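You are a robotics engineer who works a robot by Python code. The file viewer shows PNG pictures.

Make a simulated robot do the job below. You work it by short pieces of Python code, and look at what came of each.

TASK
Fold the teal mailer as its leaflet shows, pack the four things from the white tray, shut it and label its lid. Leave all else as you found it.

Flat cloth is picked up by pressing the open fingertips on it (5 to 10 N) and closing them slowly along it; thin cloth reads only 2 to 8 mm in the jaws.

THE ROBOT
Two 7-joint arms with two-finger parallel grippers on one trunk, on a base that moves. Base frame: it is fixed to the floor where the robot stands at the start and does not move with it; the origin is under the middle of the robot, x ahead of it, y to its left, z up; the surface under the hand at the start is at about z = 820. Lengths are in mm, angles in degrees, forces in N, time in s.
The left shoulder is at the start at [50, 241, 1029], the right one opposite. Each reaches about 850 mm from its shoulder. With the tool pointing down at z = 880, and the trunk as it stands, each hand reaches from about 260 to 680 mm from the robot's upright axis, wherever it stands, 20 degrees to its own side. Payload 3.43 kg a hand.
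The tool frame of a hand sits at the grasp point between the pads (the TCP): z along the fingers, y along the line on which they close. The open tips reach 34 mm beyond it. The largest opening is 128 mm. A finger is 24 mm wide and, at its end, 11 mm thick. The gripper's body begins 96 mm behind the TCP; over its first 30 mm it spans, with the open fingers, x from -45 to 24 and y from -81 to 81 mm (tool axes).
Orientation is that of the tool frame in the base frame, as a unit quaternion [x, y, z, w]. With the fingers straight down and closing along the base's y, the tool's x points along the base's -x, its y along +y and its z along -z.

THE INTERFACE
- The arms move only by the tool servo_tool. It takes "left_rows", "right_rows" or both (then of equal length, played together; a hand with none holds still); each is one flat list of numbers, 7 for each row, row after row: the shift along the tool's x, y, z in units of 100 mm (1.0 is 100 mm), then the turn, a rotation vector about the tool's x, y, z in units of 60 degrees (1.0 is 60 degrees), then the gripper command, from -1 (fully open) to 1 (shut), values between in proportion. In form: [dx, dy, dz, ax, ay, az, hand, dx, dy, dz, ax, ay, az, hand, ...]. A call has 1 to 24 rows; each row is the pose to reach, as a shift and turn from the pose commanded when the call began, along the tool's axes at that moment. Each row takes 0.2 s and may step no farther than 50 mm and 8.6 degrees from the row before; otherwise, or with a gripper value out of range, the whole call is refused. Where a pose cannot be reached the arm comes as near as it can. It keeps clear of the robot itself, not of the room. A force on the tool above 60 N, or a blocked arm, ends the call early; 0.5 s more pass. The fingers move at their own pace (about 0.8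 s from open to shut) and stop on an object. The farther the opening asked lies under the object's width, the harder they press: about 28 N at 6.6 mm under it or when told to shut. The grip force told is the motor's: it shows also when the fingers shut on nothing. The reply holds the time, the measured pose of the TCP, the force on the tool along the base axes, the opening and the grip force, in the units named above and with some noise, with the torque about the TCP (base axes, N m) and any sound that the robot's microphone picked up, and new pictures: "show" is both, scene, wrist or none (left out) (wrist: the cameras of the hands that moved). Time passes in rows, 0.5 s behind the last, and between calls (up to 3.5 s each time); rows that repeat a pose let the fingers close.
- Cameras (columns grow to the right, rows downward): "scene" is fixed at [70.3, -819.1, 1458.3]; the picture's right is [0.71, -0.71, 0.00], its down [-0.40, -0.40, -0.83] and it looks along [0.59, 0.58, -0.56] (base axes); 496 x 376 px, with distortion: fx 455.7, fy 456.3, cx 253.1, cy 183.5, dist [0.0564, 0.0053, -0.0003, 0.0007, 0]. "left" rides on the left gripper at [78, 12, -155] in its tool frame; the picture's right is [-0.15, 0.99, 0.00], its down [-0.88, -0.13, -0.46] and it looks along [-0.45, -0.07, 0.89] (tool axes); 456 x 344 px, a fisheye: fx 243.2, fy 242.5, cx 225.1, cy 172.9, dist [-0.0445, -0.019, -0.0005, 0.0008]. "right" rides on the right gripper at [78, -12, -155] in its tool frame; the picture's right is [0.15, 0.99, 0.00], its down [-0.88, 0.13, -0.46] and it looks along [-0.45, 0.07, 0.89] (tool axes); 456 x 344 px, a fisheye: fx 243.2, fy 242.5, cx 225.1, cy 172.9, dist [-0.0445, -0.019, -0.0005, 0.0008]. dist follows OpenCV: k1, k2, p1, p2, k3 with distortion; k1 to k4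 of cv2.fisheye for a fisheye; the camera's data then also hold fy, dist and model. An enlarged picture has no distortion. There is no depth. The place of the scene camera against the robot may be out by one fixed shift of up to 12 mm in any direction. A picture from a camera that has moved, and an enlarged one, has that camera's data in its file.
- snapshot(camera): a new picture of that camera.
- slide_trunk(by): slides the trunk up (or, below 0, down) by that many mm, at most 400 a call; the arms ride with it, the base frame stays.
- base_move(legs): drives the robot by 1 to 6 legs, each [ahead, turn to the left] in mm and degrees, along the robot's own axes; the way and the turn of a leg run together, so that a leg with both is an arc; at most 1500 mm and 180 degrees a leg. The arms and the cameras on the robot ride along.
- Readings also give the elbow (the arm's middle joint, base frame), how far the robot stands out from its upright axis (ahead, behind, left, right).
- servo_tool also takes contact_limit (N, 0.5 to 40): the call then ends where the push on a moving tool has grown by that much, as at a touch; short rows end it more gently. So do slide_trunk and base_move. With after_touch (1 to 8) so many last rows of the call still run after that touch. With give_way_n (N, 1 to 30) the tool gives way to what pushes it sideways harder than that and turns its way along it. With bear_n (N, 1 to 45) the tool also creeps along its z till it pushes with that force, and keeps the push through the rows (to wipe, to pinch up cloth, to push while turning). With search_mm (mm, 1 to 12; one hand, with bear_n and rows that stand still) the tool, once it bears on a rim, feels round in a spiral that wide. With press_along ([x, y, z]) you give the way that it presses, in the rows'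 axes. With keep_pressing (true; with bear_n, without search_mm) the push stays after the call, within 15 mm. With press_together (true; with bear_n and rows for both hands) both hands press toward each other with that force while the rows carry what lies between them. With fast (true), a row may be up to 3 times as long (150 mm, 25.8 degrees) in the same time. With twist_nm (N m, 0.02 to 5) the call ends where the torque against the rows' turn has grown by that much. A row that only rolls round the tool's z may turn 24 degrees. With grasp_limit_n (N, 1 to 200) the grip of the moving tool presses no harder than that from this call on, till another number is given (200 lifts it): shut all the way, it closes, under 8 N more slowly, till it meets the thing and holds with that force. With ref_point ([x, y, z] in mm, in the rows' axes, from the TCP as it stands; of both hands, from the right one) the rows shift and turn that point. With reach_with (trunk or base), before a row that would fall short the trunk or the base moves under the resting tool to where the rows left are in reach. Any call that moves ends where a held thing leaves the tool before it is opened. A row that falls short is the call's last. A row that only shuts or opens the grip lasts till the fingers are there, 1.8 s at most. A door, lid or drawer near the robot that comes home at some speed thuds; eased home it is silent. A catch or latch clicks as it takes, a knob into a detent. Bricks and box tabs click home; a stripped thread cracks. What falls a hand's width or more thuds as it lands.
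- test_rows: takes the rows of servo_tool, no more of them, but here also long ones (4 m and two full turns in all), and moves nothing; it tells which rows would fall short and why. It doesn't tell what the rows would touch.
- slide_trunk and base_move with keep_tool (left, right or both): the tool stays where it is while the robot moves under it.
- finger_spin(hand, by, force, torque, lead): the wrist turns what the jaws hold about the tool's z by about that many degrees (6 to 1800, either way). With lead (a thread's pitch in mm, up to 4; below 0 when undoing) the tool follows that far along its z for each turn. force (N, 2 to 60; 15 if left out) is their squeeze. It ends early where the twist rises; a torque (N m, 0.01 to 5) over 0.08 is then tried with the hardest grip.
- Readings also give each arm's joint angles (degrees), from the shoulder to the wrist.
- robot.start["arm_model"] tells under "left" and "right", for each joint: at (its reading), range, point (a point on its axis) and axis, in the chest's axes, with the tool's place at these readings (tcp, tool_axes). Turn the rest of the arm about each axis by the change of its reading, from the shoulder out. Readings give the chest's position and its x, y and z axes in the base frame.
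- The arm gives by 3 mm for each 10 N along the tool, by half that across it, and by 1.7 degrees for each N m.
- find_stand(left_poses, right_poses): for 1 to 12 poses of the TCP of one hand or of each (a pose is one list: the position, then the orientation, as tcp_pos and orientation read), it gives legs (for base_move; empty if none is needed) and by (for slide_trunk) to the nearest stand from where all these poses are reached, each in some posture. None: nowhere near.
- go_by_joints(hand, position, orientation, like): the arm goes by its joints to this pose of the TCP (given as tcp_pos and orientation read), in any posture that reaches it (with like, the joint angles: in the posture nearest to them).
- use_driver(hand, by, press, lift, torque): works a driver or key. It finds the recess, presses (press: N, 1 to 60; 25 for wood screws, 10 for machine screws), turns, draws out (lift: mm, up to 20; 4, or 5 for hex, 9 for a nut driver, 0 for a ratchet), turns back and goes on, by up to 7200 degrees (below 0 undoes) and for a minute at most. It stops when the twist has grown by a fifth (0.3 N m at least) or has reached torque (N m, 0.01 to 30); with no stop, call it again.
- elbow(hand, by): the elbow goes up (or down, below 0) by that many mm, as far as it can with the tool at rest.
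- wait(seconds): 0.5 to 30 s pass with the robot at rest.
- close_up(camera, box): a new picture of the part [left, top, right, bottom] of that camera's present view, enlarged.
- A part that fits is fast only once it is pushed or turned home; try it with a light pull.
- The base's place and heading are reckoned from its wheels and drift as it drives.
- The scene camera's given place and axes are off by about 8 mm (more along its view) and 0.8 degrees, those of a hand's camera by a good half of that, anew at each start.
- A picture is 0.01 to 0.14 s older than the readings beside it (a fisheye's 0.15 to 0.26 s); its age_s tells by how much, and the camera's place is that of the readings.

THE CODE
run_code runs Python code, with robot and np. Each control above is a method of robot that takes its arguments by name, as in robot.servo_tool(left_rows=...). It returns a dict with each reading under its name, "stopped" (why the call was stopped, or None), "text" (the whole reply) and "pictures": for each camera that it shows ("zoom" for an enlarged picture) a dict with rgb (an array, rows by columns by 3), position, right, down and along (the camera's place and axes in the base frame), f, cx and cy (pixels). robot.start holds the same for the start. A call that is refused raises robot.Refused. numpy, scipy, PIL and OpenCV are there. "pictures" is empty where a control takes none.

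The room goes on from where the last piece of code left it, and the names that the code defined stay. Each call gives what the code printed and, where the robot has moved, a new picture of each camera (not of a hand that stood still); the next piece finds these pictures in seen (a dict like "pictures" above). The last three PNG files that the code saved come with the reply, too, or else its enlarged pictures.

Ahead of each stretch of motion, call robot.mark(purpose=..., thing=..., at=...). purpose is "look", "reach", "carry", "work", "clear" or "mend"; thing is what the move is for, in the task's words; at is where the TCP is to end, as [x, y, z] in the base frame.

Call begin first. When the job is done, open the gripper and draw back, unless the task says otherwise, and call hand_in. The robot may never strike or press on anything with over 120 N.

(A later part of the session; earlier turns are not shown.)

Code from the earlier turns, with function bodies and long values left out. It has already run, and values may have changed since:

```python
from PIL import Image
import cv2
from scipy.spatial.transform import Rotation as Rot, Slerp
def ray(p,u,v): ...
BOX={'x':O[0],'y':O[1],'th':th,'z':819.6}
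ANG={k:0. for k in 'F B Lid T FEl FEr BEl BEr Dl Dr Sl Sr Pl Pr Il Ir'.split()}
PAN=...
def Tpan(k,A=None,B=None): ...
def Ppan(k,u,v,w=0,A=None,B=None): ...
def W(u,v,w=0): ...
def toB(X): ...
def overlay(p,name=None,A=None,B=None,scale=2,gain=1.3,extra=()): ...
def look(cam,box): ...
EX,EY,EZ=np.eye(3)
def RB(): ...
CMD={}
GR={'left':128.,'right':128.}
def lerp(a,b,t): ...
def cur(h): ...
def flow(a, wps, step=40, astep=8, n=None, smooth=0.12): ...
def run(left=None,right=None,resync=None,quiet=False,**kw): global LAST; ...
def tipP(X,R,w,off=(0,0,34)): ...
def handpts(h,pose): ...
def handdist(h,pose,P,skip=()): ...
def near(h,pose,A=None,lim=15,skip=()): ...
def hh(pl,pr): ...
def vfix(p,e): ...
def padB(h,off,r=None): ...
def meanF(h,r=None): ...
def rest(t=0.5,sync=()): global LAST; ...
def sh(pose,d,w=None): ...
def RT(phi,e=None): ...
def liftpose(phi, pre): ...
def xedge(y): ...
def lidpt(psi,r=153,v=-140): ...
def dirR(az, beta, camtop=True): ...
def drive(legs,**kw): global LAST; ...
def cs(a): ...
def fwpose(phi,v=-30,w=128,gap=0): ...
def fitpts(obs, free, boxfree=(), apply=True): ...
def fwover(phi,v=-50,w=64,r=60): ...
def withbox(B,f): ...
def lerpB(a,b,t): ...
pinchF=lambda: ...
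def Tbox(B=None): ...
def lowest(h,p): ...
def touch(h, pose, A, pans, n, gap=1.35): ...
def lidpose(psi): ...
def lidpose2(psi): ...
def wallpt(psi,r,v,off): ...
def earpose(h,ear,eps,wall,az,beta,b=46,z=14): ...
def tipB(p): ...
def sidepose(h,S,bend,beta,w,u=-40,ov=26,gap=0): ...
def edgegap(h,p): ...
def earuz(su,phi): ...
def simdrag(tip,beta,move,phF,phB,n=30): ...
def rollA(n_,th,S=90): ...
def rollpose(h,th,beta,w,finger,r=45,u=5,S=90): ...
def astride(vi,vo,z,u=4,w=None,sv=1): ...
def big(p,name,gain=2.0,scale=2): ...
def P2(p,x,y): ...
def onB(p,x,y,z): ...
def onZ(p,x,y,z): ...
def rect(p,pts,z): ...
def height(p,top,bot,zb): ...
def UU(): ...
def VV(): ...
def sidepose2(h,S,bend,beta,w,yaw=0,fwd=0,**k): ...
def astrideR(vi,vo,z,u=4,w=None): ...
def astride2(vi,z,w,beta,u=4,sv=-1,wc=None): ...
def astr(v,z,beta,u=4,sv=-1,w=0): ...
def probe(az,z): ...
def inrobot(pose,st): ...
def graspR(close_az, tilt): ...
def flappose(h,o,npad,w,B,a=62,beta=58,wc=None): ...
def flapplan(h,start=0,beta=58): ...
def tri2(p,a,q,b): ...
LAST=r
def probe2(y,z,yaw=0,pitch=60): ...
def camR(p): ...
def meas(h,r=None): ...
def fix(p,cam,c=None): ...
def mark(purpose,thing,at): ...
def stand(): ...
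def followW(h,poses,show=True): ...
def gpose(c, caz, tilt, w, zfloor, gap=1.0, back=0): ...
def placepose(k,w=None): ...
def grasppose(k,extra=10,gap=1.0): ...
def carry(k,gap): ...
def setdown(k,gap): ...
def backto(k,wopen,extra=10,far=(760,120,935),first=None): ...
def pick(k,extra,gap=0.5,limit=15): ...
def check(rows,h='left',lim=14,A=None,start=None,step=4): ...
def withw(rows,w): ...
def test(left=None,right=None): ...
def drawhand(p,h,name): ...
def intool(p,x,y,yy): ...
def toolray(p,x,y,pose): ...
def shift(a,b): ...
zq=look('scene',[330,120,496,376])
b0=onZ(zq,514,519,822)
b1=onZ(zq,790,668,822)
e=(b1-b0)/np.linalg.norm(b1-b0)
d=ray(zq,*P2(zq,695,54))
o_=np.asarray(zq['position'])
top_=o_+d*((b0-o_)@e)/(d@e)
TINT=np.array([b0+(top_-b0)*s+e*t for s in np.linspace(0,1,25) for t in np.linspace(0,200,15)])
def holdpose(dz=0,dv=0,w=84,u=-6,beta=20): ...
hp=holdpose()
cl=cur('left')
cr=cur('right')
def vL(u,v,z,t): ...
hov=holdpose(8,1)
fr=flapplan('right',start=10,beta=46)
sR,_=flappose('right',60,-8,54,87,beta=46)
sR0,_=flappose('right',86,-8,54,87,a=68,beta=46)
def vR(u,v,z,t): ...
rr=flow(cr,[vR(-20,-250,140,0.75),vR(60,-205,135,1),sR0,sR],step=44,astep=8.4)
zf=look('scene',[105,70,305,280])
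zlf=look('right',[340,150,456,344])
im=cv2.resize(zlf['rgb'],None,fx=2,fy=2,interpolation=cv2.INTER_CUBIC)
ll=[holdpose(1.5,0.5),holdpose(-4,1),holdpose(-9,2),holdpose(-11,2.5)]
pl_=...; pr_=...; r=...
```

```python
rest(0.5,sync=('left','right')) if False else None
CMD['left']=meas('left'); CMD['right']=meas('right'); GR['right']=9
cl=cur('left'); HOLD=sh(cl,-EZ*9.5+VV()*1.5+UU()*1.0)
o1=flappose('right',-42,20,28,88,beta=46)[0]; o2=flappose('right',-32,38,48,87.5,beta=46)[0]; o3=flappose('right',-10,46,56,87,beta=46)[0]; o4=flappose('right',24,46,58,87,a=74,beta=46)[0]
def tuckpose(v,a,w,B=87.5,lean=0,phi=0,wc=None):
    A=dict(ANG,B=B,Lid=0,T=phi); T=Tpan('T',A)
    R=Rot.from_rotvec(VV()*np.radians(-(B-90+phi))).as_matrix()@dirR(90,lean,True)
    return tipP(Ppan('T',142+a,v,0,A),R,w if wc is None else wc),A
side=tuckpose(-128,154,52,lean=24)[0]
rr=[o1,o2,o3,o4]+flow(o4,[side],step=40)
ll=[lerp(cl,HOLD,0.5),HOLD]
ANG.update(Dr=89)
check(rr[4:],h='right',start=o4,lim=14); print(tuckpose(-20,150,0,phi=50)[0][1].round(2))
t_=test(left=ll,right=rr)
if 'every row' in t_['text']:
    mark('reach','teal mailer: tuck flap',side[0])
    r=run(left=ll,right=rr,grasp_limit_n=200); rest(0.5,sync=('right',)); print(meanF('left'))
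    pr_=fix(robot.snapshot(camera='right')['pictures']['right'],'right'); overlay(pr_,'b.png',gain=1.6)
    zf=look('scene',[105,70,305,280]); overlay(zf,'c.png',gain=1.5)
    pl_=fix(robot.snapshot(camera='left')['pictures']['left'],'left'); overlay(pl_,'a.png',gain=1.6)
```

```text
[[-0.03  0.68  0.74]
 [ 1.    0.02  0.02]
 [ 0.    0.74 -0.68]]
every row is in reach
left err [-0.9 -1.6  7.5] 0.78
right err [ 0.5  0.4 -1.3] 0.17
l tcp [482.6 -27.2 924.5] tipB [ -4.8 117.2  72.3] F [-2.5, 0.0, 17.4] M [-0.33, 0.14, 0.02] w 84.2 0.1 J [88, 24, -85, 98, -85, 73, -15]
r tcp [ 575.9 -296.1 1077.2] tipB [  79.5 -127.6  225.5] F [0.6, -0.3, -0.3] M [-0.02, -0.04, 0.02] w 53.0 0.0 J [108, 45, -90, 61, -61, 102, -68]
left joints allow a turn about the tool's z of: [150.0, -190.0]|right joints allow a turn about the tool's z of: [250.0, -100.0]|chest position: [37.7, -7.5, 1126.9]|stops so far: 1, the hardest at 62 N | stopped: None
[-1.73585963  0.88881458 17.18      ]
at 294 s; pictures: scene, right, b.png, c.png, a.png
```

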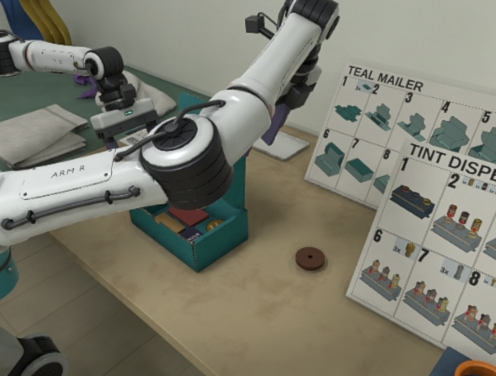

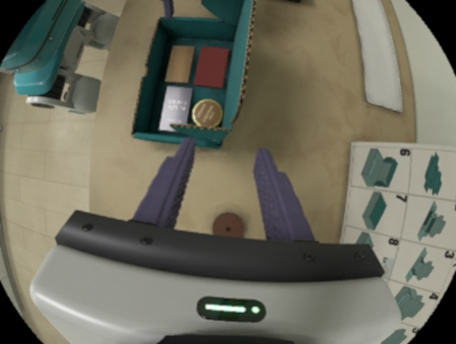

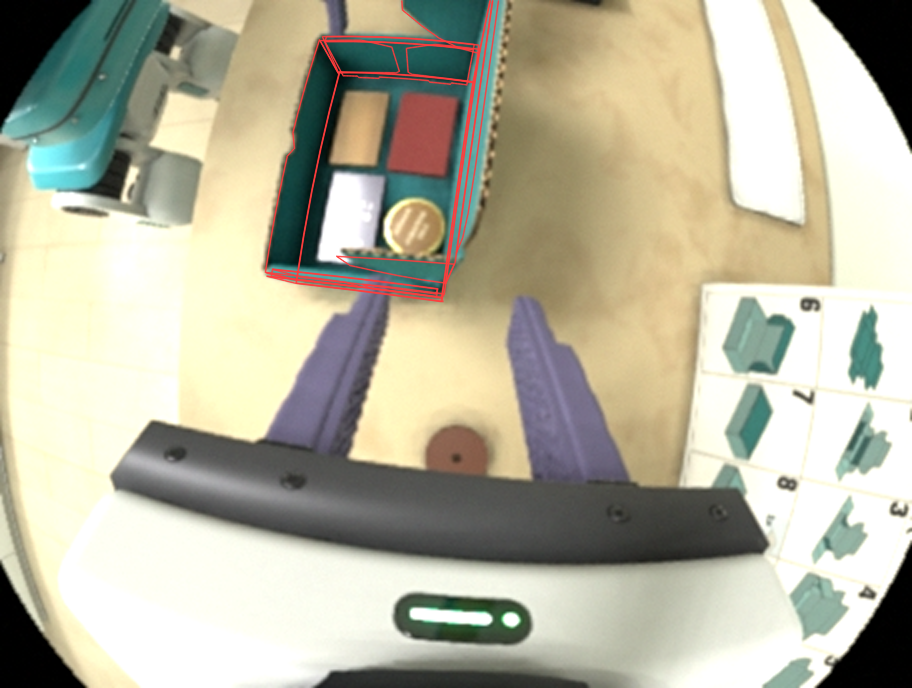

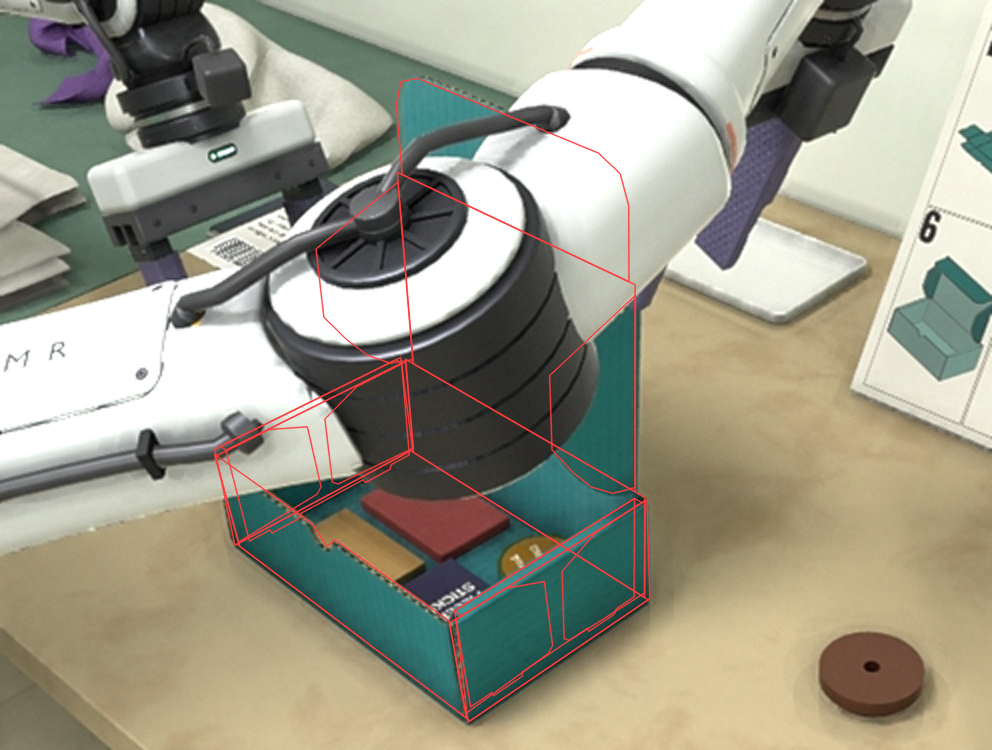

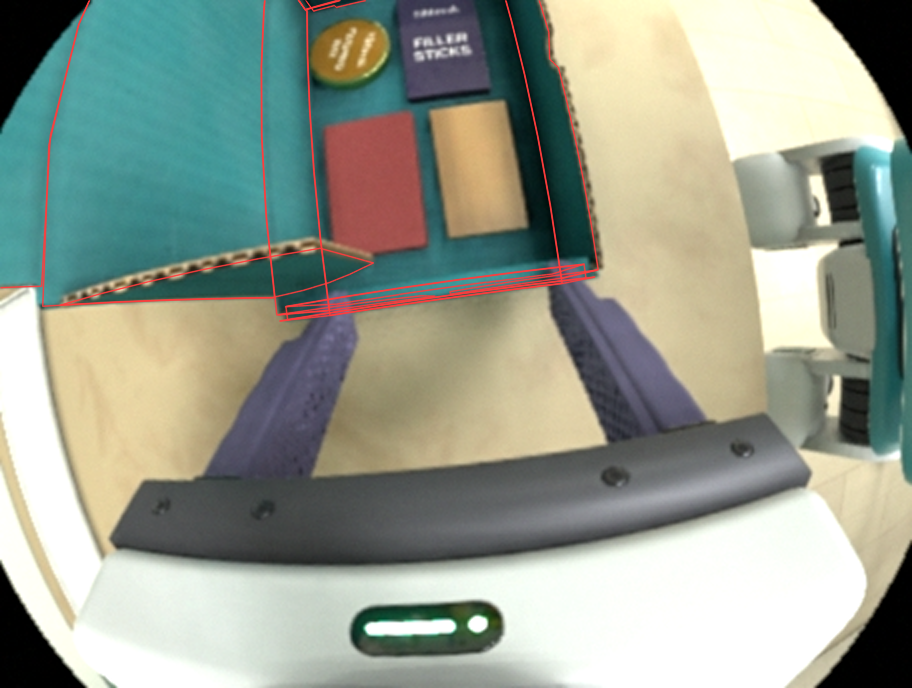

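```python
ANG.update(Dr=92,Dl=91.5,B=87.4,F=87)
V0=-15
cr=cur('right'); pin=tuckpose(V0,150,40)[0]
ra=flow(cr,[tuckpose(-80,153,50,lean=12)[0],pin],step=40)
grip=(pin[0],pin[1],0)
rb=[tuckpose(V0,150,0,phi=f)[0] for f in(3,9,17,25,33,41,49,55)]
def Rg(g): return Rot.from_rotvec(VV()*np.radians(-g)).as_matrix()@dirR(90,0,True)
def sweeppose(phi,B,lid=0,g=0,w=56,r=56):
    A=dict(ANG,B=B,Lid=lid,T=phi); back=(B+lid+phi-g)<=180
    X=Ppan('T',276.5+(r if back else r-11),V0,-1.35,A)
    return tipP(X,Rg(g),w,(0,-(w/2+(11 if back else 0)),34)),A
print(RB().T@Rg(0)[:,1])
e=rb[-1]; op=(e[0],e[1],26); out=sh(op,-op[1][:,2]*60,w=40)
s0=sweeppose(22,87.5,r=60)[0]; over=lerp(out,s0,0.62); over=sh(over,EZ*22,w=56)
rc_=flow(op,[out,over,sh(s0,EZ*14),s0],step=36,astep=8.4)
sw=[sweeppose(f,B) for f,B in((32,89),(44,90),(56,90.3),(68,90),(80,89.5),(91,89),(103,88.5))]
cl_=[sweeppose(103,B,180-al-B,max(0,53.8-al)) for al,B in((86,89.5),(79,90),(71,90),(63,89.5),(55,88.5),(48,87.5),(41,86.5),(35,86),(30,85.5),(26,85.5),(23,85.5))]
print('approach'); check(ra,h='right',start=cr,lim=12)
print('hop'); check(rc_[2:],h='right',start=rc_[1],lim=9,A=dict(ANG,T=30))
for p,A in sw+cl_: print(round(180-A['B']-A['Lid']),round(A['T']),tipB(p),toB(Ppan('T',343.5,0,0,A)).round(),near('right',p,A,lim=9),hh(cur('left'),p)[0])
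print(min(hh(cur('left'),p)[0] for p in rb+rc_))
t_=test(right=ra+[grip]+rb+[op]+rc_+[p for p,A in sw+cl_])
```

```text
[ 1.00000000e+00 -3.43277443e-16  0.00000000e+00]
approach
hop
0 [ 27. -15. 256.] {'T': (1.8, 'fing')}
1 [ 37. -15. 261.] {'T': (6.7, 'fing')}
4 [ 69. -15. 277.] {'T': (4.8, 'fing')}
5 [ 80. -15. 278.] {'T': (2.9, 'fing')}
6 [ 90. -15. 278.] {'T': (4.6, 'fing')}
91 32 [ 84. -15. 256.] [ 38.   0. 265.] {'T': (1.7, 'fing')} 98.1
90 44 [ 70. -15. 249.] [ 22.   0. 256.] {'T': (1.7, 'fing')} 93.6
90 56 [ 61. -15. 240.] [ 12.   0. 245.] {'T': (1.7, 'fing')} 91.5
90 68 [ 57. -15. 230.] [  7.  -0. 233.] {'T': (1.6, 'fing')} 90.7
90 80 [ 55. -15. 219.] [  5.  -0. 220.] {'T': (1.5, 'fing')} 85.5
91 91 [ 56. -15. 209.] [  6.   0. 207.] {'T': (1.3, 'fing')} 75.8
92 103 [ 58. -15. 200.] [  9.  -0. 194.] {'T': (1.3, 'fing')} 67.7
86 103 [ 45. -15. 195.] [ -4.   0. 188.] {'T': (1.3, 'fing')} 61.8
79 103 [ 30. -15. 188.] [-18.   0. 178.] {'T': (1.3, 'fing')} 54.9
71 103 [ 14. -15. 177.] [-32.   0. 165.] {'T': (1.3, 'fing')} 45.2
63 103 [  1. -15. 165.] [-43.   0. 150.] {'Lid': (5.8, 'fing'), 'T': (1.4, 'fing')} 34.2
55 103 [ -9. -15. 151.] [-51.   0. 133.] {'Lid': (2.2, 'fing'), 'T': (1.4, 'fing')} 23.6
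48 103 [-17. -15. 140.] [-56.   0. 118.] {'Lid': (2.2, 'fing'), 'T': (1.3, 'fing')} 18.5
41 103 [-23. -15. 128.] [-60.  -0. 102.] {'Lid': (2.2, 'fing'), 'T': (1.3, 'fing')} 16.9
35 103 [-28. -15. 118.] [-61.   0.  88.] {'Lid': (2.2, 'fing'), 'T': (1.3, 'fing')} 33.0
30 103 [-31. -15. 109.] [-61.   0.  76.] {'Lid': (2.2, 'fing'), 'T': (1.4, 'fing')} 49.3
26 103 [-33. -15. 101.] [-61.   0.  66.] {'Lid': (2.2, 'fing'), 'T': (1.3, 'fing')} 60.2
23 103 [-34. -15.  96.] [-61.   0.  59.] {'F': (6.0, 'fing'), 'Lid': (2.2, 'fing'), 'T': (1.4, 'fing')} 63.3
37.8
every row is in reach
at 294 s; pictures: scene
```

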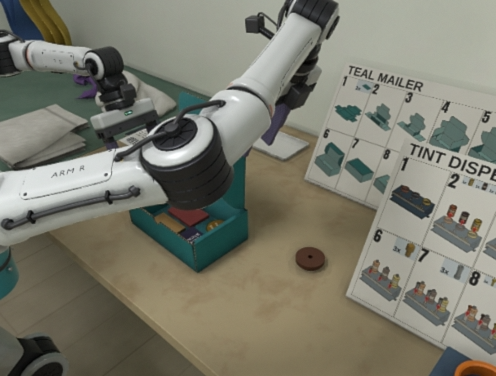

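```python
import inspect
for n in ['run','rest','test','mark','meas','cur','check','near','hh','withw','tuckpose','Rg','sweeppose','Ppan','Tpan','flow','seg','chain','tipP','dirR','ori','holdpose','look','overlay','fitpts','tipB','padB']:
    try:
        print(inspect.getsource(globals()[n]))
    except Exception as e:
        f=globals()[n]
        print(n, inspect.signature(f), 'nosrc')
print(ANG,BOX,V0)
print(len(ra),len(grip),len(rb),len(op),len(rc_),len(sw),len(cl_))
```

```text
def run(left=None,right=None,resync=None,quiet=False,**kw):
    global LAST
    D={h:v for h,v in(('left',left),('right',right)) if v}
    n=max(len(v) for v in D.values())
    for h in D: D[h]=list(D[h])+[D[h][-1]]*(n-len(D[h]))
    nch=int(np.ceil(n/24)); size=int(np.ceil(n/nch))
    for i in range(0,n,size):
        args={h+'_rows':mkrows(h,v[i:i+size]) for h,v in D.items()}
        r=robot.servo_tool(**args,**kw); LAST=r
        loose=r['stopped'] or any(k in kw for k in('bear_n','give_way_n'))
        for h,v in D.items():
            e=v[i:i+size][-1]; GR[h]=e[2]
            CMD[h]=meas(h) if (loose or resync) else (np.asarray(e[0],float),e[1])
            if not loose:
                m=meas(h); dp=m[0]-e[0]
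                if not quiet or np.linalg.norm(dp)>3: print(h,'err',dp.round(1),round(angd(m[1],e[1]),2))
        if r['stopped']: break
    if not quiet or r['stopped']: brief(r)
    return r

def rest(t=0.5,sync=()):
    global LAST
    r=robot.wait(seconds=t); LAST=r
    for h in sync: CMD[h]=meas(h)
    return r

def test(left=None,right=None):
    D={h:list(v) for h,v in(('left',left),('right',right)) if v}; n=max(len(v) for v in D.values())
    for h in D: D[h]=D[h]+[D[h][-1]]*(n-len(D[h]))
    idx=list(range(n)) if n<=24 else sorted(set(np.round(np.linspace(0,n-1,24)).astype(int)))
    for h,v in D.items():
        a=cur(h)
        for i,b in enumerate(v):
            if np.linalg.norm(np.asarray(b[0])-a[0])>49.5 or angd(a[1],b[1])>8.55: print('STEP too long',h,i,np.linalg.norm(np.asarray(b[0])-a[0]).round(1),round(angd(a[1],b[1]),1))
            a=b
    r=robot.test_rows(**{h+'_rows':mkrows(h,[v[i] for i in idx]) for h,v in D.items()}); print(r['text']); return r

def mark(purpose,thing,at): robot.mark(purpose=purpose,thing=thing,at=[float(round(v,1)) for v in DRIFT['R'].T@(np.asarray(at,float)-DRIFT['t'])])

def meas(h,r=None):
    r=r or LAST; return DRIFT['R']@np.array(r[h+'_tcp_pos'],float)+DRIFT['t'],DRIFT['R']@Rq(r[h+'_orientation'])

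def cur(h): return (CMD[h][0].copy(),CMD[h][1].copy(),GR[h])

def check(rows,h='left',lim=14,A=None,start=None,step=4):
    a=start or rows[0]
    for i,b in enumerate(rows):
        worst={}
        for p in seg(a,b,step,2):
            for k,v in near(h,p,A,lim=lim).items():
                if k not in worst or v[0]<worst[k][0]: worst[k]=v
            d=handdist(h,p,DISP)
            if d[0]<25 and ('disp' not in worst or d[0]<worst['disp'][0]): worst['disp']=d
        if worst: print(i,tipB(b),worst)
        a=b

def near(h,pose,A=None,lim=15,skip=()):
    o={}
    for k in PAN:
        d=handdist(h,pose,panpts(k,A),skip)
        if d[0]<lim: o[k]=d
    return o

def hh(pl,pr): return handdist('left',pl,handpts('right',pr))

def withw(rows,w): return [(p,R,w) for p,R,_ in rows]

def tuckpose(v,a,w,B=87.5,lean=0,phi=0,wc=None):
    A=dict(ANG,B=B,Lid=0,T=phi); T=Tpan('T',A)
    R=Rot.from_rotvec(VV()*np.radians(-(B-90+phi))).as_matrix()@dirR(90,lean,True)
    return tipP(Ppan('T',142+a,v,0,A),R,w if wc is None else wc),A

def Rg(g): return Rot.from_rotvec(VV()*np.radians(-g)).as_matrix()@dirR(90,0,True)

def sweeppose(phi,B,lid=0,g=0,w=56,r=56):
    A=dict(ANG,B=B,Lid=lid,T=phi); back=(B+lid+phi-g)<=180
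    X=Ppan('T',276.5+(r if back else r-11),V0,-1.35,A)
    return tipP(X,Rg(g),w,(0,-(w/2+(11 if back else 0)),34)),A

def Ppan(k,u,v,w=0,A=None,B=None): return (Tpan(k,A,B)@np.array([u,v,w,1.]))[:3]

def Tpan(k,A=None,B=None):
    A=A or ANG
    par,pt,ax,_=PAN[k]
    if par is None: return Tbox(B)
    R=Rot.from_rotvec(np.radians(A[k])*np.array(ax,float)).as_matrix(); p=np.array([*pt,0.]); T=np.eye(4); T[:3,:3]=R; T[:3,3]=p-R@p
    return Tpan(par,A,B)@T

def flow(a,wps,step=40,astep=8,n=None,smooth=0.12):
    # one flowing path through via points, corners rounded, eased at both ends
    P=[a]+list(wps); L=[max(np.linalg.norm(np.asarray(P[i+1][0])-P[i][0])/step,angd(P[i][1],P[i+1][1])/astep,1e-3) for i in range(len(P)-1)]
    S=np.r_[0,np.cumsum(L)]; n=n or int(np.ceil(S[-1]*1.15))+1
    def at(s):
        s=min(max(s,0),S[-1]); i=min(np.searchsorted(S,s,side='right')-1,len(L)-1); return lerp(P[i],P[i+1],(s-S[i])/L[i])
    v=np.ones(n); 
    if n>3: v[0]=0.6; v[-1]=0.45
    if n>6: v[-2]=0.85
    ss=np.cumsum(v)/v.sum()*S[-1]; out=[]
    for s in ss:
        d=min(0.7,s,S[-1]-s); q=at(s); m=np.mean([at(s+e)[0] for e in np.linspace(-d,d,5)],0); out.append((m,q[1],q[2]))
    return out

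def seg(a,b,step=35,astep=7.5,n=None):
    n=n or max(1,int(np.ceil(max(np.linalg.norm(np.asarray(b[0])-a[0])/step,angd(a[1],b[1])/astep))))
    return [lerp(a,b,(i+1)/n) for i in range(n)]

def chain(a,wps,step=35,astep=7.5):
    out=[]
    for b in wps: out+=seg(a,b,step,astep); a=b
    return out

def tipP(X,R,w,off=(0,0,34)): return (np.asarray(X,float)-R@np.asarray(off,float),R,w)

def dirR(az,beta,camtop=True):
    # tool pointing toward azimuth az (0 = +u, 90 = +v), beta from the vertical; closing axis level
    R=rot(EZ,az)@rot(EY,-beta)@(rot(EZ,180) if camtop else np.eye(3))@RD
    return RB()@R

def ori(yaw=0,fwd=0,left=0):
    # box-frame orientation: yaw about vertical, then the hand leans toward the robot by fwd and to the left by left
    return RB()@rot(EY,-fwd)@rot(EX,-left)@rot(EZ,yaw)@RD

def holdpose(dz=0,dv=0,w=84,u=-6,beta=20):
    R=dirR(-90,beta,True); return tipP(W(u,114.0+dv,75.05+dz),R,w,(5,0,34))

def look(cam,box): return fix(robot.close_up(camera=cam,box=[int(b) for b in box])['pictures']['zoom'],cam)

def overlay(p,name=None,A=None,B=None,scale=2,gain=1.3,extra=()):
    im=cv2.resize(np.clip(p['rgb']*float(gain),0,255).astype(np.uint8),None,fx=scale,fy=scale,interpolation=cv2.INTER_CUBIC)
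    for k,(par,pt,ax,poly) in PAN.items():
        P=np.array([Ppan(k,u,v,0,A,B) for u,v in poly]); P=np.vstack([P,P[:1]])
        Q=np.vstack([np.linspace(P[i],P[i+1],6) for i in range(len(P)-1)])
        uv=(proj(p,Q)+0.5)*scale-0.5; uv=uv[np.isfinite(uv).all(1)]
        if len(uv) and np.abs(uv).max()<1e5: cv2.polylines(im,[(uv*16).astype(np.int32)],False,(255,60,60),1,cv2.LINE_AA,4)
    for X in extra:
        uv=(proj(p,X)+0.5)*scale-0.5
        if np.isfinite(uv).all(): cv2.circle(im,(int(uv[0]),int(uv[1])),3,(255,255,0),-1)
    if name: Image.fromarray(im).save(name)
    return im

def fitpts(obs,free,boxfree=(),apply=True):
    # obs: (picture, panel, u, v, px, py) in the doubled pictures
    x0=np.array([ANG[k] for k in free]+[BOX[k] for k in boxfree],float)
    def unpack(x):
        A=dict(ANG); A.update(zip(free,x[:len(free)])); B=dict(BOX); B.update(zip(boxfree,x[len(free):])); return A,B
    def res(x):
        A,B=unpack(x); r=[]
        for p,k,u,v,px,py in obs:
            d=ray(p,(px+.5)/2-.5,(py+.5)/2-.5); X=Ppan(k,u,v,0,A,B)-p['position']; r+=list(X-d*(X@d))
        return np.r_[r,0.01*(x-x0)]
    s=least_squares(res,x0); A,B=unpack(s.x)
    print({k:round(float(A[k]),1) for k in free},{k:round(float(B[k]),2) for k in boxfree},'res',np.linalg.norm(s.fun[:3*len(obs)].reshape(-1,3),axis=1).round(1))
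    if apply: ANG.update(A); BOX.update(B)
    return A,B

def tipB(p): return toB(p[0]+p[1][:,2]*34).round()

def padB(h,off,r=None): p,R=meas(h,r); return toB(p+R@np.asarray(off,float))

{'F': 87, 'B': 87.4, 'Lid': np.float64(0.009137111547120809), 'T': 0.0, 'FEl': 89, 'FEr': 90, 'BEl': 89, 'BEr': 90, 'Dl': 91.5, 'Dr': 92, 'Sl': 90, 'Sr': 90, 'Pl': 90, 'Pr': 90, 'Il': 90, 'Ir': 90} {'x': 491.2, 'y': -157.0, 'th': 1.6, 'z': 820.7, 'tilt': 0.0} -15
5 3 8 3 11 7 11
at 294 s; pictures: none, as the robot has not moved
```

```python
ps=look('scene',[130,40,400,245]); overlay(ps,'a.png',scale=2)
pr=fix(robot.snapshot(camera='right')['pictures']['right'],'right'); overlay(pr,'b.png')
pl=fix(robot.snapshot(camera='left')['pictures']['left'],'left'); overlay(pl,'c.png')
for nm,rows in [('ra',ra),('grip',grip),('rb',rb),('op',op),('rc_',rc_),('sw',[a for a,b in sw]),('cl_',[a for a,b in cl_])]:
    print(nm)
    for p in rows: print('  ',tipB(p),(RB().T@p[1][:,2]).round(2),(RB().T@p[1][:,1]).round(2),round(p[2],1))
print([(round(A['B'],1),round(A['Lid'],1),round(A['T'],1)) for a,A in sw])
print([(round(A['B'],1),round(A['Lid'],1),round(A['T'],1)) for a,A in cl_])
print(PAN)
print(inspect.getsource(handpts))
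```

```text
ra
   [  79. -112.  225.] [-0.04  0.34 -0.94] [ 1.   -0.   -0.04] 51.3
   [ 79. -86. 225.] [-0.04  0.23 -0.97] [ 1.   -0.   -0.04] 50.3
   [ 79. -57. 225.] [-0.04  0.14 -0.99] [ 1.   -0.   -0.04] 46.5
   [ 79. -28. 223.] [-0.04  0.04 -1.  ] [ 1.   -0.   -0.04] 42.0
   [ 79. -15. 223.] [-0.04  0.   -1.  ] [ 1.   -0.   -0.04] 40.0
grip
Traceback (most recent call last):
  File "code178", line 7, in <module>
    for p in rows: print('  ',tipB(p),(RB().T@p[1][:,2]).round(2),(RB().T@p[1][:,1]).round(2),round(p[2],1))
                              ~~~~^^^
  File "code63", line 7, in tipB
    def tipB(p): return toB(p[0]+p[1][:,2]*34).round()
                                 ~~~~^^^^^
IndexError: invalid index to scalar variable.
at 294 s; pictures: a.png, b.png, c.png
```

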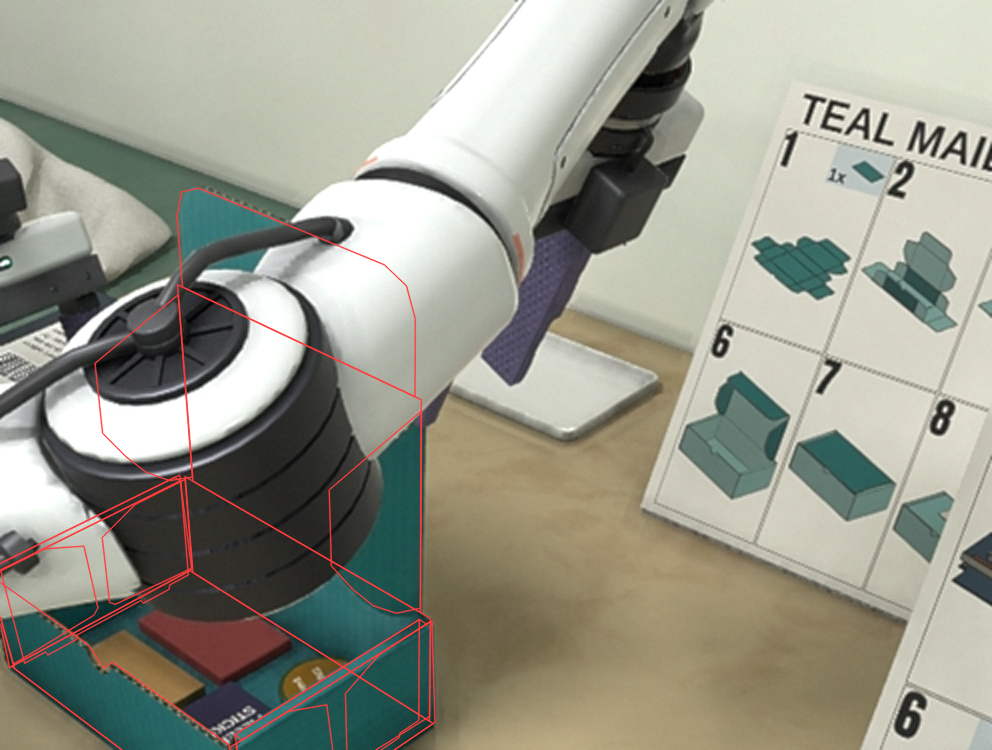

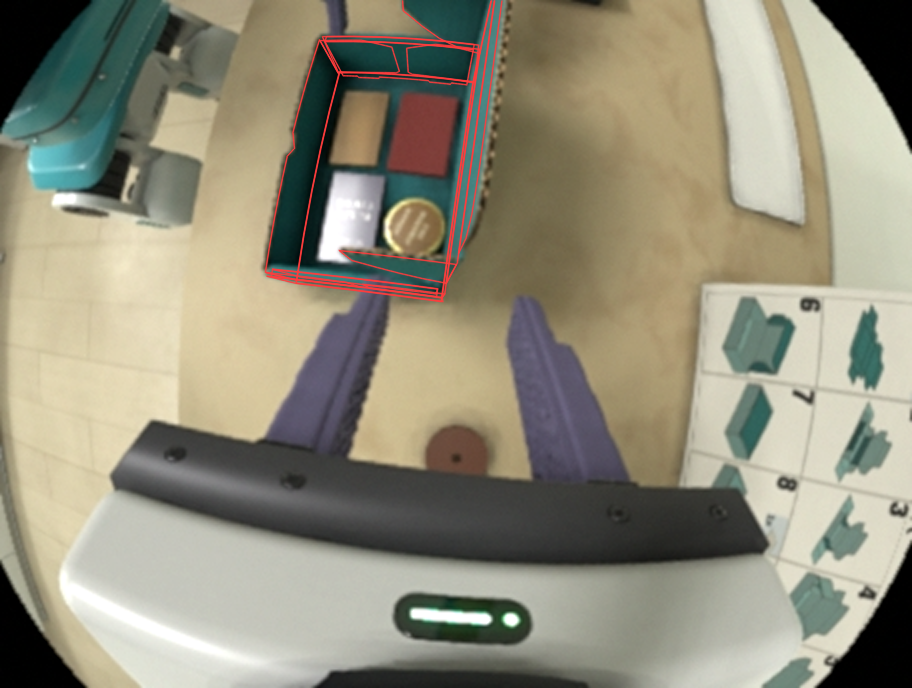

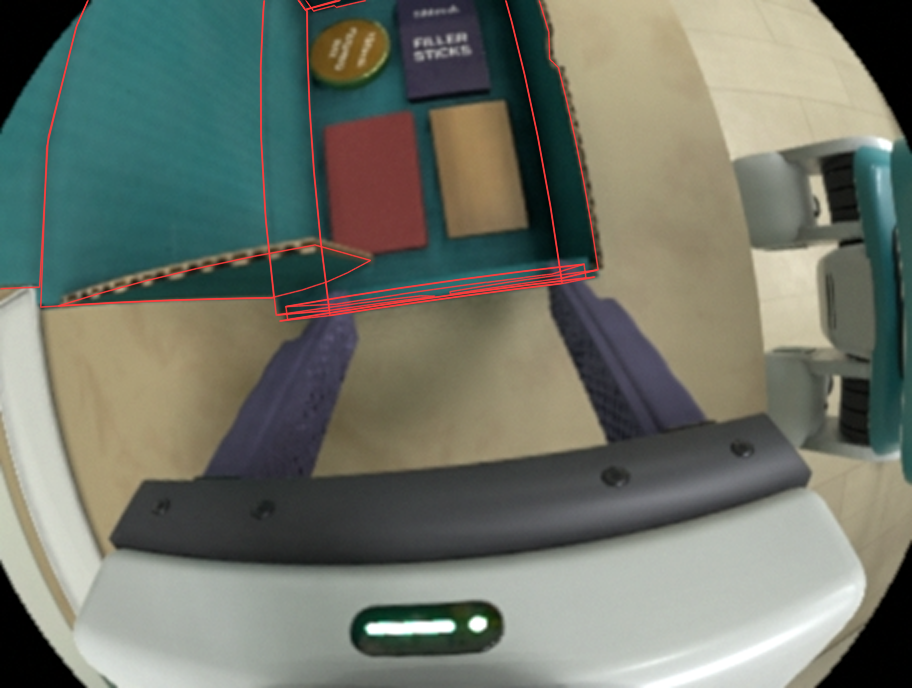

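```python
def pr_(rows):
    for p in rows: print('  ',tipB(p),(RB().T@p[1][:,2]).round(2),(RB().T@p[1][:,1]).round(2),round(p[2],1))
for nm,rows in [('grip',[grip]),('rb',rb),('op',[op]),('rc_',rc_),('sw',[a for a,b in sw]),('cl_',[a for a,b in cl_])]:
    print(nm); 
    try: pr_(rows)
    except Exception as e: print('err',e)
print([(round(A['B'],1),round(A['Lid'],1),round(A['T'],1)) for a,A in sw])
print([(round(A['B'],1),round(A['Lid'],1),round(A['T'],1)) for a,A in cl_])
for k in ('B','Lid','T','Dl','Dr','F'): print(k,PAN[k])
```

```text
grip
   [ 79. -15. 223.] [-0.04  0.   -1.  ] [ 1.   -0.   -0.04] 0
rb
   [ 78. -15. 223.] [ 0.01  0.   -1.  ] [ 1.   -0.    0.01] 0
   [ 76. -15. 223.] [ 0.11  0.   -0.99] [ 0.99 -0.    0.11] 0
   [ 74. -15. 222.] [ 0.25 -0.   -0.97] [ 0.97 -0.    0.25] 0
   [ 72. -15. 222.] [ 0.38  0.   -0.92] [ 0.92 -0.    0.38] 0
   [ 70. -15. 221.] [ 0.51  0.   -0.86] [ 0.86 -0.    0.51] 0
   [ 68. -15. 219.] [ 0.62  0.   -0.78] [ 0.78 -0.    0.62] 0
   [ 67. -15. 218.] [ 0.73  0.   -0.69] [ 0.69 -0.    0.73] 0
   [ 66. -15. 217.] [ 0.79  0.   -0.61] [ 0.61 -0.    0.79] 0
op
   [ 66. -15. 217.] [ 0.79  0.   -0.61] [ 0.61 -0.    0.79] 26
rc_
   [ 51. -15. 228.] [ 0.79  0.   -0.61] [ 0.61 -0.    0.79] 30.2
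   [ 31. -15. 245.] [ 0.79  0.   -0.61] [ 0.61 -0.    0.79] 37.3
   [ 27. -15. 256.] [ 0.75  0.   -0.67] [ 0.67 -0.    0.75] 42.1
   [ 37. -15. 261.] [ 0.66 -0.   -0.75] [ 0.75 -0.    0.66] 45.6
   [ 48. -15. 267.] [ 0.56 -0.   -0.83] [ 0.83 -0.    0.56] 49.1
   [ 59. -15. 273.] [ 0.45 -0.   -0.89] [ 0.89 -0.    0.45] 52.5
   [ 69. -15. 277.] [ 0.34 -0.   -0.94] [ 0.94 -0.    0.34] 56.0
   [ 80. -15. 278.] [ 0.22 -0.   -0.97] [ 0.97 -0.    0.22] 56.0
   [ 90. -15. 278.] [ 0.1  -0.   -0.99] [ 0.99 -0.    0.1 ] 56.0
   [ 96. -15. 274.] [ 0.  0. -1.] [ 1. -0.  0.] 56.0
   [ 98. -15. 264.] [ 0.  0. -1.] [ 1. -0.  0.] 56.0
sw
   [ 84. -15. 256.] [ 0.  0. -1.] [ 1. -0.  0.] 56
   [ 70. -15. 249.] [ 0.  0. -1.] [ 1. -0.  0.] 56
   [ 61. -15. 240.] [ 0.  0. -1.] [ 1. -0.  0.] 56
   [ 57. -15. 230.] [ 0.  0. -1.] [ 1. -0.  0.] 56
   [ 55. -15. 219.] [ 0.  0. -1.] [ 1. -0.  0.] 56
   [ 56. -15. 209.] [ 0.  0. -1.] [ 1. -0.  0.] 56
   [ 58. -15. 200.] [ 0.  0. -1.] [ 1. -0.  0.] 56
cl_
   [ 45. -15. 195.] [ 0.  0. -1.] [ 1. -0.  0.] 56
   [ 30. -15. 188.] [ 0.  0. -1.] [ 1. -0.  0.] 56
   [ 14. -15. 177.] [ 0.  0. -1.] [ 1. -0.  0.] 56
   [  1. -15. 165.] [ 0.  0. -1.] [ 1. -0.  0.] 56
   [ -9. -15. 151.] [ 0.  0. -1.] [ 1. -0.  0.] 56
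   [-17. -15. 140.] [ 0.1  -0.   -0.99] [ 0.99 -0.    0.1 ] 56
   [-23. -15. 128.] [ 0.22 -0.   -0.98] [ 0.98 -0.    0.22] 56
   [-28. -15. 118.] [ 0.32  0.   -0.95] [ 0.95 -0.    0.32] 56
   [-31. -15. 109.] [ 0.4  -0.   -0.91] [ 0.91 -0.    0.4 ] 56
   [-33. -15. 101.] [ 0.47 -0.   -0.88] [ 0.88 -0.    0.47] 56
   [-34. -15.  96.] [ 0.51 -0.   -0.86] [ 0.86 -0.    0.51] 56
[(89, 0, 32), (90, 0, 44), (90.3, 0, 56), (90, 0, 68), (89.5, 0, 80), (89, 0, 91), (88.5, 0, 103)]
[(89.5, 4.5, 103), (90, 11, 103), (90, 19, 103), (89.5, 27.5, 103), (88.5, 36.5, 103), (87.5, 44.5, 103), (86.5, 52.5, 103), (86, 59, 103), (85.5, 64.5, 103), (85.5, 68.5, 103), (85.5, 71.5, 103)]
B ('base', (69, 0), (0, -1, 0), [(69, -110), (142, -110), (142, 110), (69, 110)])
Lid ('B', (142, 0), (0, -1, 0), [(142, -102), (276.5, -102), (276.5, 102), (142, 102)])
T ('Lid', (276.5, 0), (0, -1, 0), [(276.5, -97.3), (321, -97.3), (337, -91), (343.5, -75), (343.5, 75), (337, 91), (321, 97.3), (276.5, 97.3)])
Dl ('Lid', (0, 102), (1, 0, 0), [(270, 102), (247.5, 165.5), (201.5, 165.5), (180, 151), (163, 137), (150, 120), (145, 102)])
Dr ('Lid', (0, -102), (-1, 0, 0), [(270, -102), (247.5, -165.5), (201.5, -165.5), (180, -151), (163, -137), (150, -120), (145, -102)])
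F ('base', (-69, 0), (0, 1, 0), [(-69, -110), (-141.7, -110), (-141.7, -11), (-131, 0), (-141.7, 11), (-141.7, 110), (-69, 110)])
at 294 s; pictures: none, as the robot has not moved
```

```python
dV=VV()*-10; V0=-25
def shv(p,f=1.0,d=(0,0,0)): return (p[0]+dV*f+RB()@np.array(d,float),p[1],p[2])
ra=[shv(p,f) for p,f in zip(ra,[0.1,0.3,0.6,0.9,1])]
grip=shv(grip); rb=[shv(p) for p in rb]; op=shv(op)
offs=[(0,0,0),(-1,0,1),(-3,0,4),(-3,0,7),(-2,0,8),(0,0,7),(0,0,7),(0,0,6),(0,0,5),(0,0,3),(0,0,0)]
rc_=[shv(p,1,d) for p,d in zip(rc_,offs)]
sw=[(shv(p),A) for p,A in sw]; cl_=[(shv(p),A) for p,A in cl_]
check(ra,'right',lim=16,start=cur('right'))
for T in (20,30,38):
    print('T',T); check(rc_[1:],'right',lim=9,A=dict(ANG,T=T,B=88))
print([hh(meas('left')+(84,),p)[0] for p,A in cl_])
test(right=ra+[grip]+rb+[op]+rc_[:9]);
print(LAST['text'])
```

```text
T 20
0 [ 30. -25. 246.] {'T': (7.5, 'fing')}
1 [ 24. -25. 260.] {'T': (8.0, 'fing')}
6 [ 80. -25. 284.] {'T': (7.7, 'fing')}
7 [ 90. -25. 283.] {'T': (7.5, 'fing')}
8 [ 96. -25. 277.] {'T': (6.1, 'fing')}
9 [ 98. -25. 264.] {'T': (1.6, 'fing')}
T 30
0 [ 30. -25. 246.] {'T': (-0.8, 'fing')}
1 [ 24. -25. 260.] {'T': (1.5, 'fing')}
5 [ 69. -25. 284.] {'T': (7.3, 'fing')}
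6 [ 80. -25. 284.] {'T': (8.3, 'fing')}
T 38
0 [ 30. -25. 246.] {'T': (2.3, 'fing')}
1 [ 24. -25. 260.] {'T': (4.2, 'fing')}
4 [ 59. -25. 280.] {'T': (6.0, 'fing')}
5 [ 69. -25. 284.] {'T': (6.9, 'fing')}
[59.2, 53.0, 44.7, 36.4, 30.1, 25.8, 22.7, 34.3, 49.1, 63.3, 73.0]
every row is in reach
clock: 294.2
left_tcp_pos: [482.4, -28.6, 924.5]
left_orientation: [0.701, -0.687, 0.139, 0.132]
left_contact_force: [-1.6, 0.3, 17.1]
left_mean force: [-1.76, 0.84, 17.18]
left_torque: [-0.3, 0.19, 0.04]
left_gripper_width: 84.2
left_finger_force: 0.1
left_joint angles: [88.2, 24.2, -84.8, 98.5, -85.3, 73.2, -15.2]
left_elbow: [378.3, 341.6, 1117.5]
right_tcp_pos: [574.7, -297.9, 1077.3]
right_orientation: [0.687, 0.696, 0.13, -0.163]
right_contact_force: [-0.3, 0.0, -0.1]
right_mean force: [0.27, 0.08, -0.25]
right_torque: [-0.02, -0.02, 0.0]
right_gripper_width: 53.0
right_finger_force: 0.0
right_joint angles: [108.3, 45.4, -90.0, 61.3, -60.6, 102.2, -67.9]
right_elbow: [310.2, -458.1, 1201.8]
trunk travel left (down, up): [-299.0, 103.0]
robot x, y, heading: [39.7, -8.8, 0.1]
stands out: [608.0, 280.0, 408.0, 506.0]
chest position: [37.7, -7.5, 1126.9]
chest axes: [[1.0, -0.001, 0.0014], [0.001, 1.0, -0.0002], [-0.0014, 0.0002, 1.0]]
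stops so far: 1, the hardest at 62 N
at 294 s; pictures: scene
```

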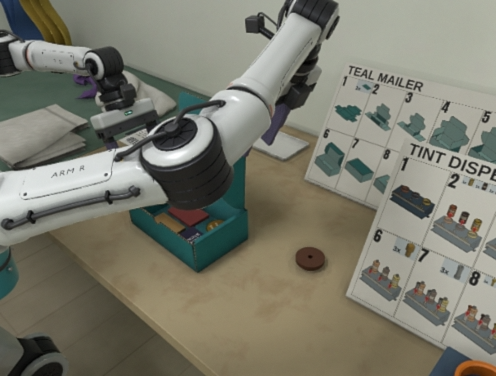

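```python
mark('reach','tuck flap of the teal mailer',ra[-1][0])
r=run(right=ra+[grip],quiet=True)
print(r['stopped'],r['right_gripper_width'],r['right_contact_force'],r['left_contact_force'])
if not r['stopped'] and 0.3<r['right_gripper_width']<6:
    mark('work','tuck flap of the teal mailer',rb[-1][0])
    r=run(right=rb)
    print(r['right_torque'],r['right_contact_force'])
rest(0.5)
pr=fix(robot.snapshot(camera='right')['pictures']['right'],'right'); overlay(pr,'b.png',A=dict(ANG,T=55))
ps=look('scene',[130,40,400,245]); overlay(ps,'a.png',A=dict(ANG,T=55))
```

```text
None 2.2 [0.2, 1.8, -0.1] [-1.6, -0.5, 17.8]
right err [-0.1  1.7  0.2] 0.16
l tcp [482.8 -26.9 924.5] tipB [ -4.7 117.5  72.3] F [-0.6, 0.9, 17.2] M [-0.32, 0.17, -0.06] w 84.2 0.0 J [88, 24, -85, 98, -85, 73, -15]
r tcp [ 530.5 -179.2 1058.3] tipB [ 65.7 -23.4 216.9] F [-1.7, 3.0, 2.1] M [0.18, 0.17, 0.26] w 2.2 28.3 J [118, 51, -102, 134, -123, 78, -3]
right joints allow a turn about the tool's z of: [210.0, -190.0]|chest position: [37.5, -7.3, 1127.0]|stops so far: 1, the hardest at 62 N | stopped: None
[0.18, 0.17, 0.26] [-1.7, 3.0, 2.1]
at 299 s; pictures: scene, right, b.png, a.png
```

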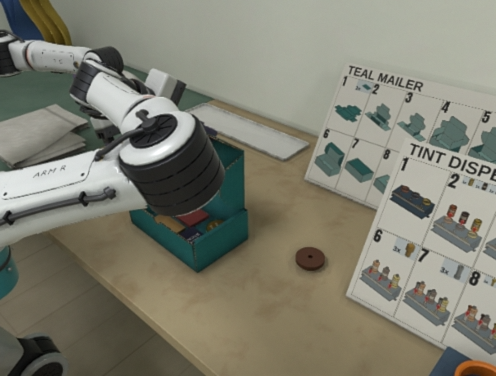

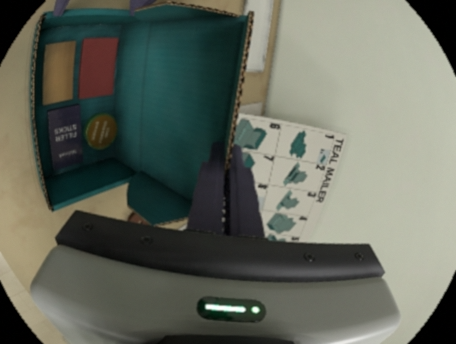

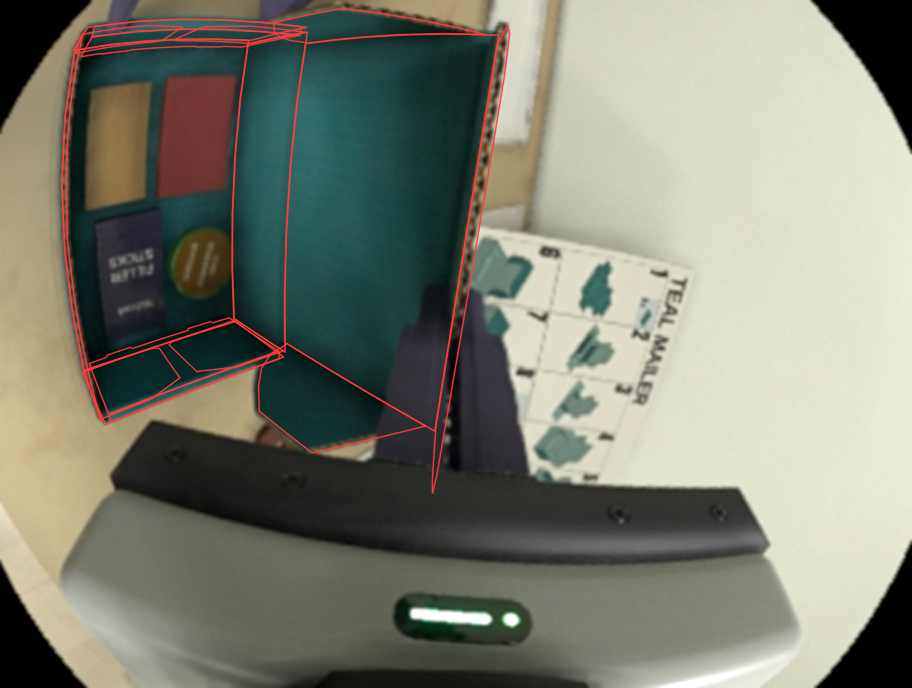

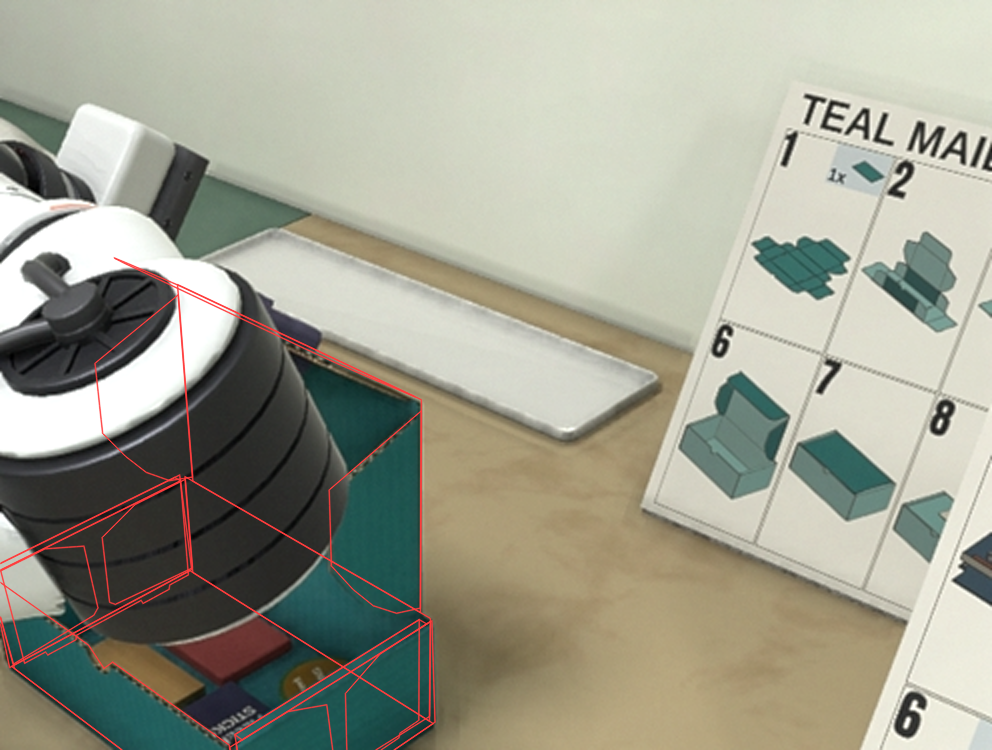

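```python
mark('work','tuck flap of the teal mailer',rc_[8][0])
r=run(right=[op]+rc_[:8])
rest(0.5)
pr=fix(robot.snapshot(camera='right')['pictures']['right'],'right'); overlay(pr,'b.png',A=dict(ANG,T=29))
ps=look('scene',[130,40,400,245]); overlay(ps,'a.png',A=dict(ANG,T=29))
pl=fix(robot.snapshot(camera='left')['pictures']['left'],'left'); overlay(pl,'c.png',A=dict(ANG,T=29))
```

```text
right err [-0.6 -0.5  0.7] 0.38
l tcp [482.8 -27.1 924.5] tipB [ -4.7 117.3  72.3] F [-0.3, 1.8, 16.3] M [-0.3, 0.16, -0.03] w 84.3 0.0 J [88, 24, -85, 98, -85, 73, -15]
r tcp [ 563.2 -180.4 1138.9] tipB [ 78.7 -25.4 285. ] F [-0.9, -0.6, -0.2] M [0.03, 0.01, 0.02] w 55.9 0.1 J [122, 32, -94, 80, -74, 99, -42]
right joints allow a turn about the tool's z of: [220.0, -130.0]|chest position: [39.4, -6.8, 1127.9]|stops so far: 1, the hardest at 62 N | stopped: None
at 302 s; pictures: scene, right, b.png, a.png, c.png
```

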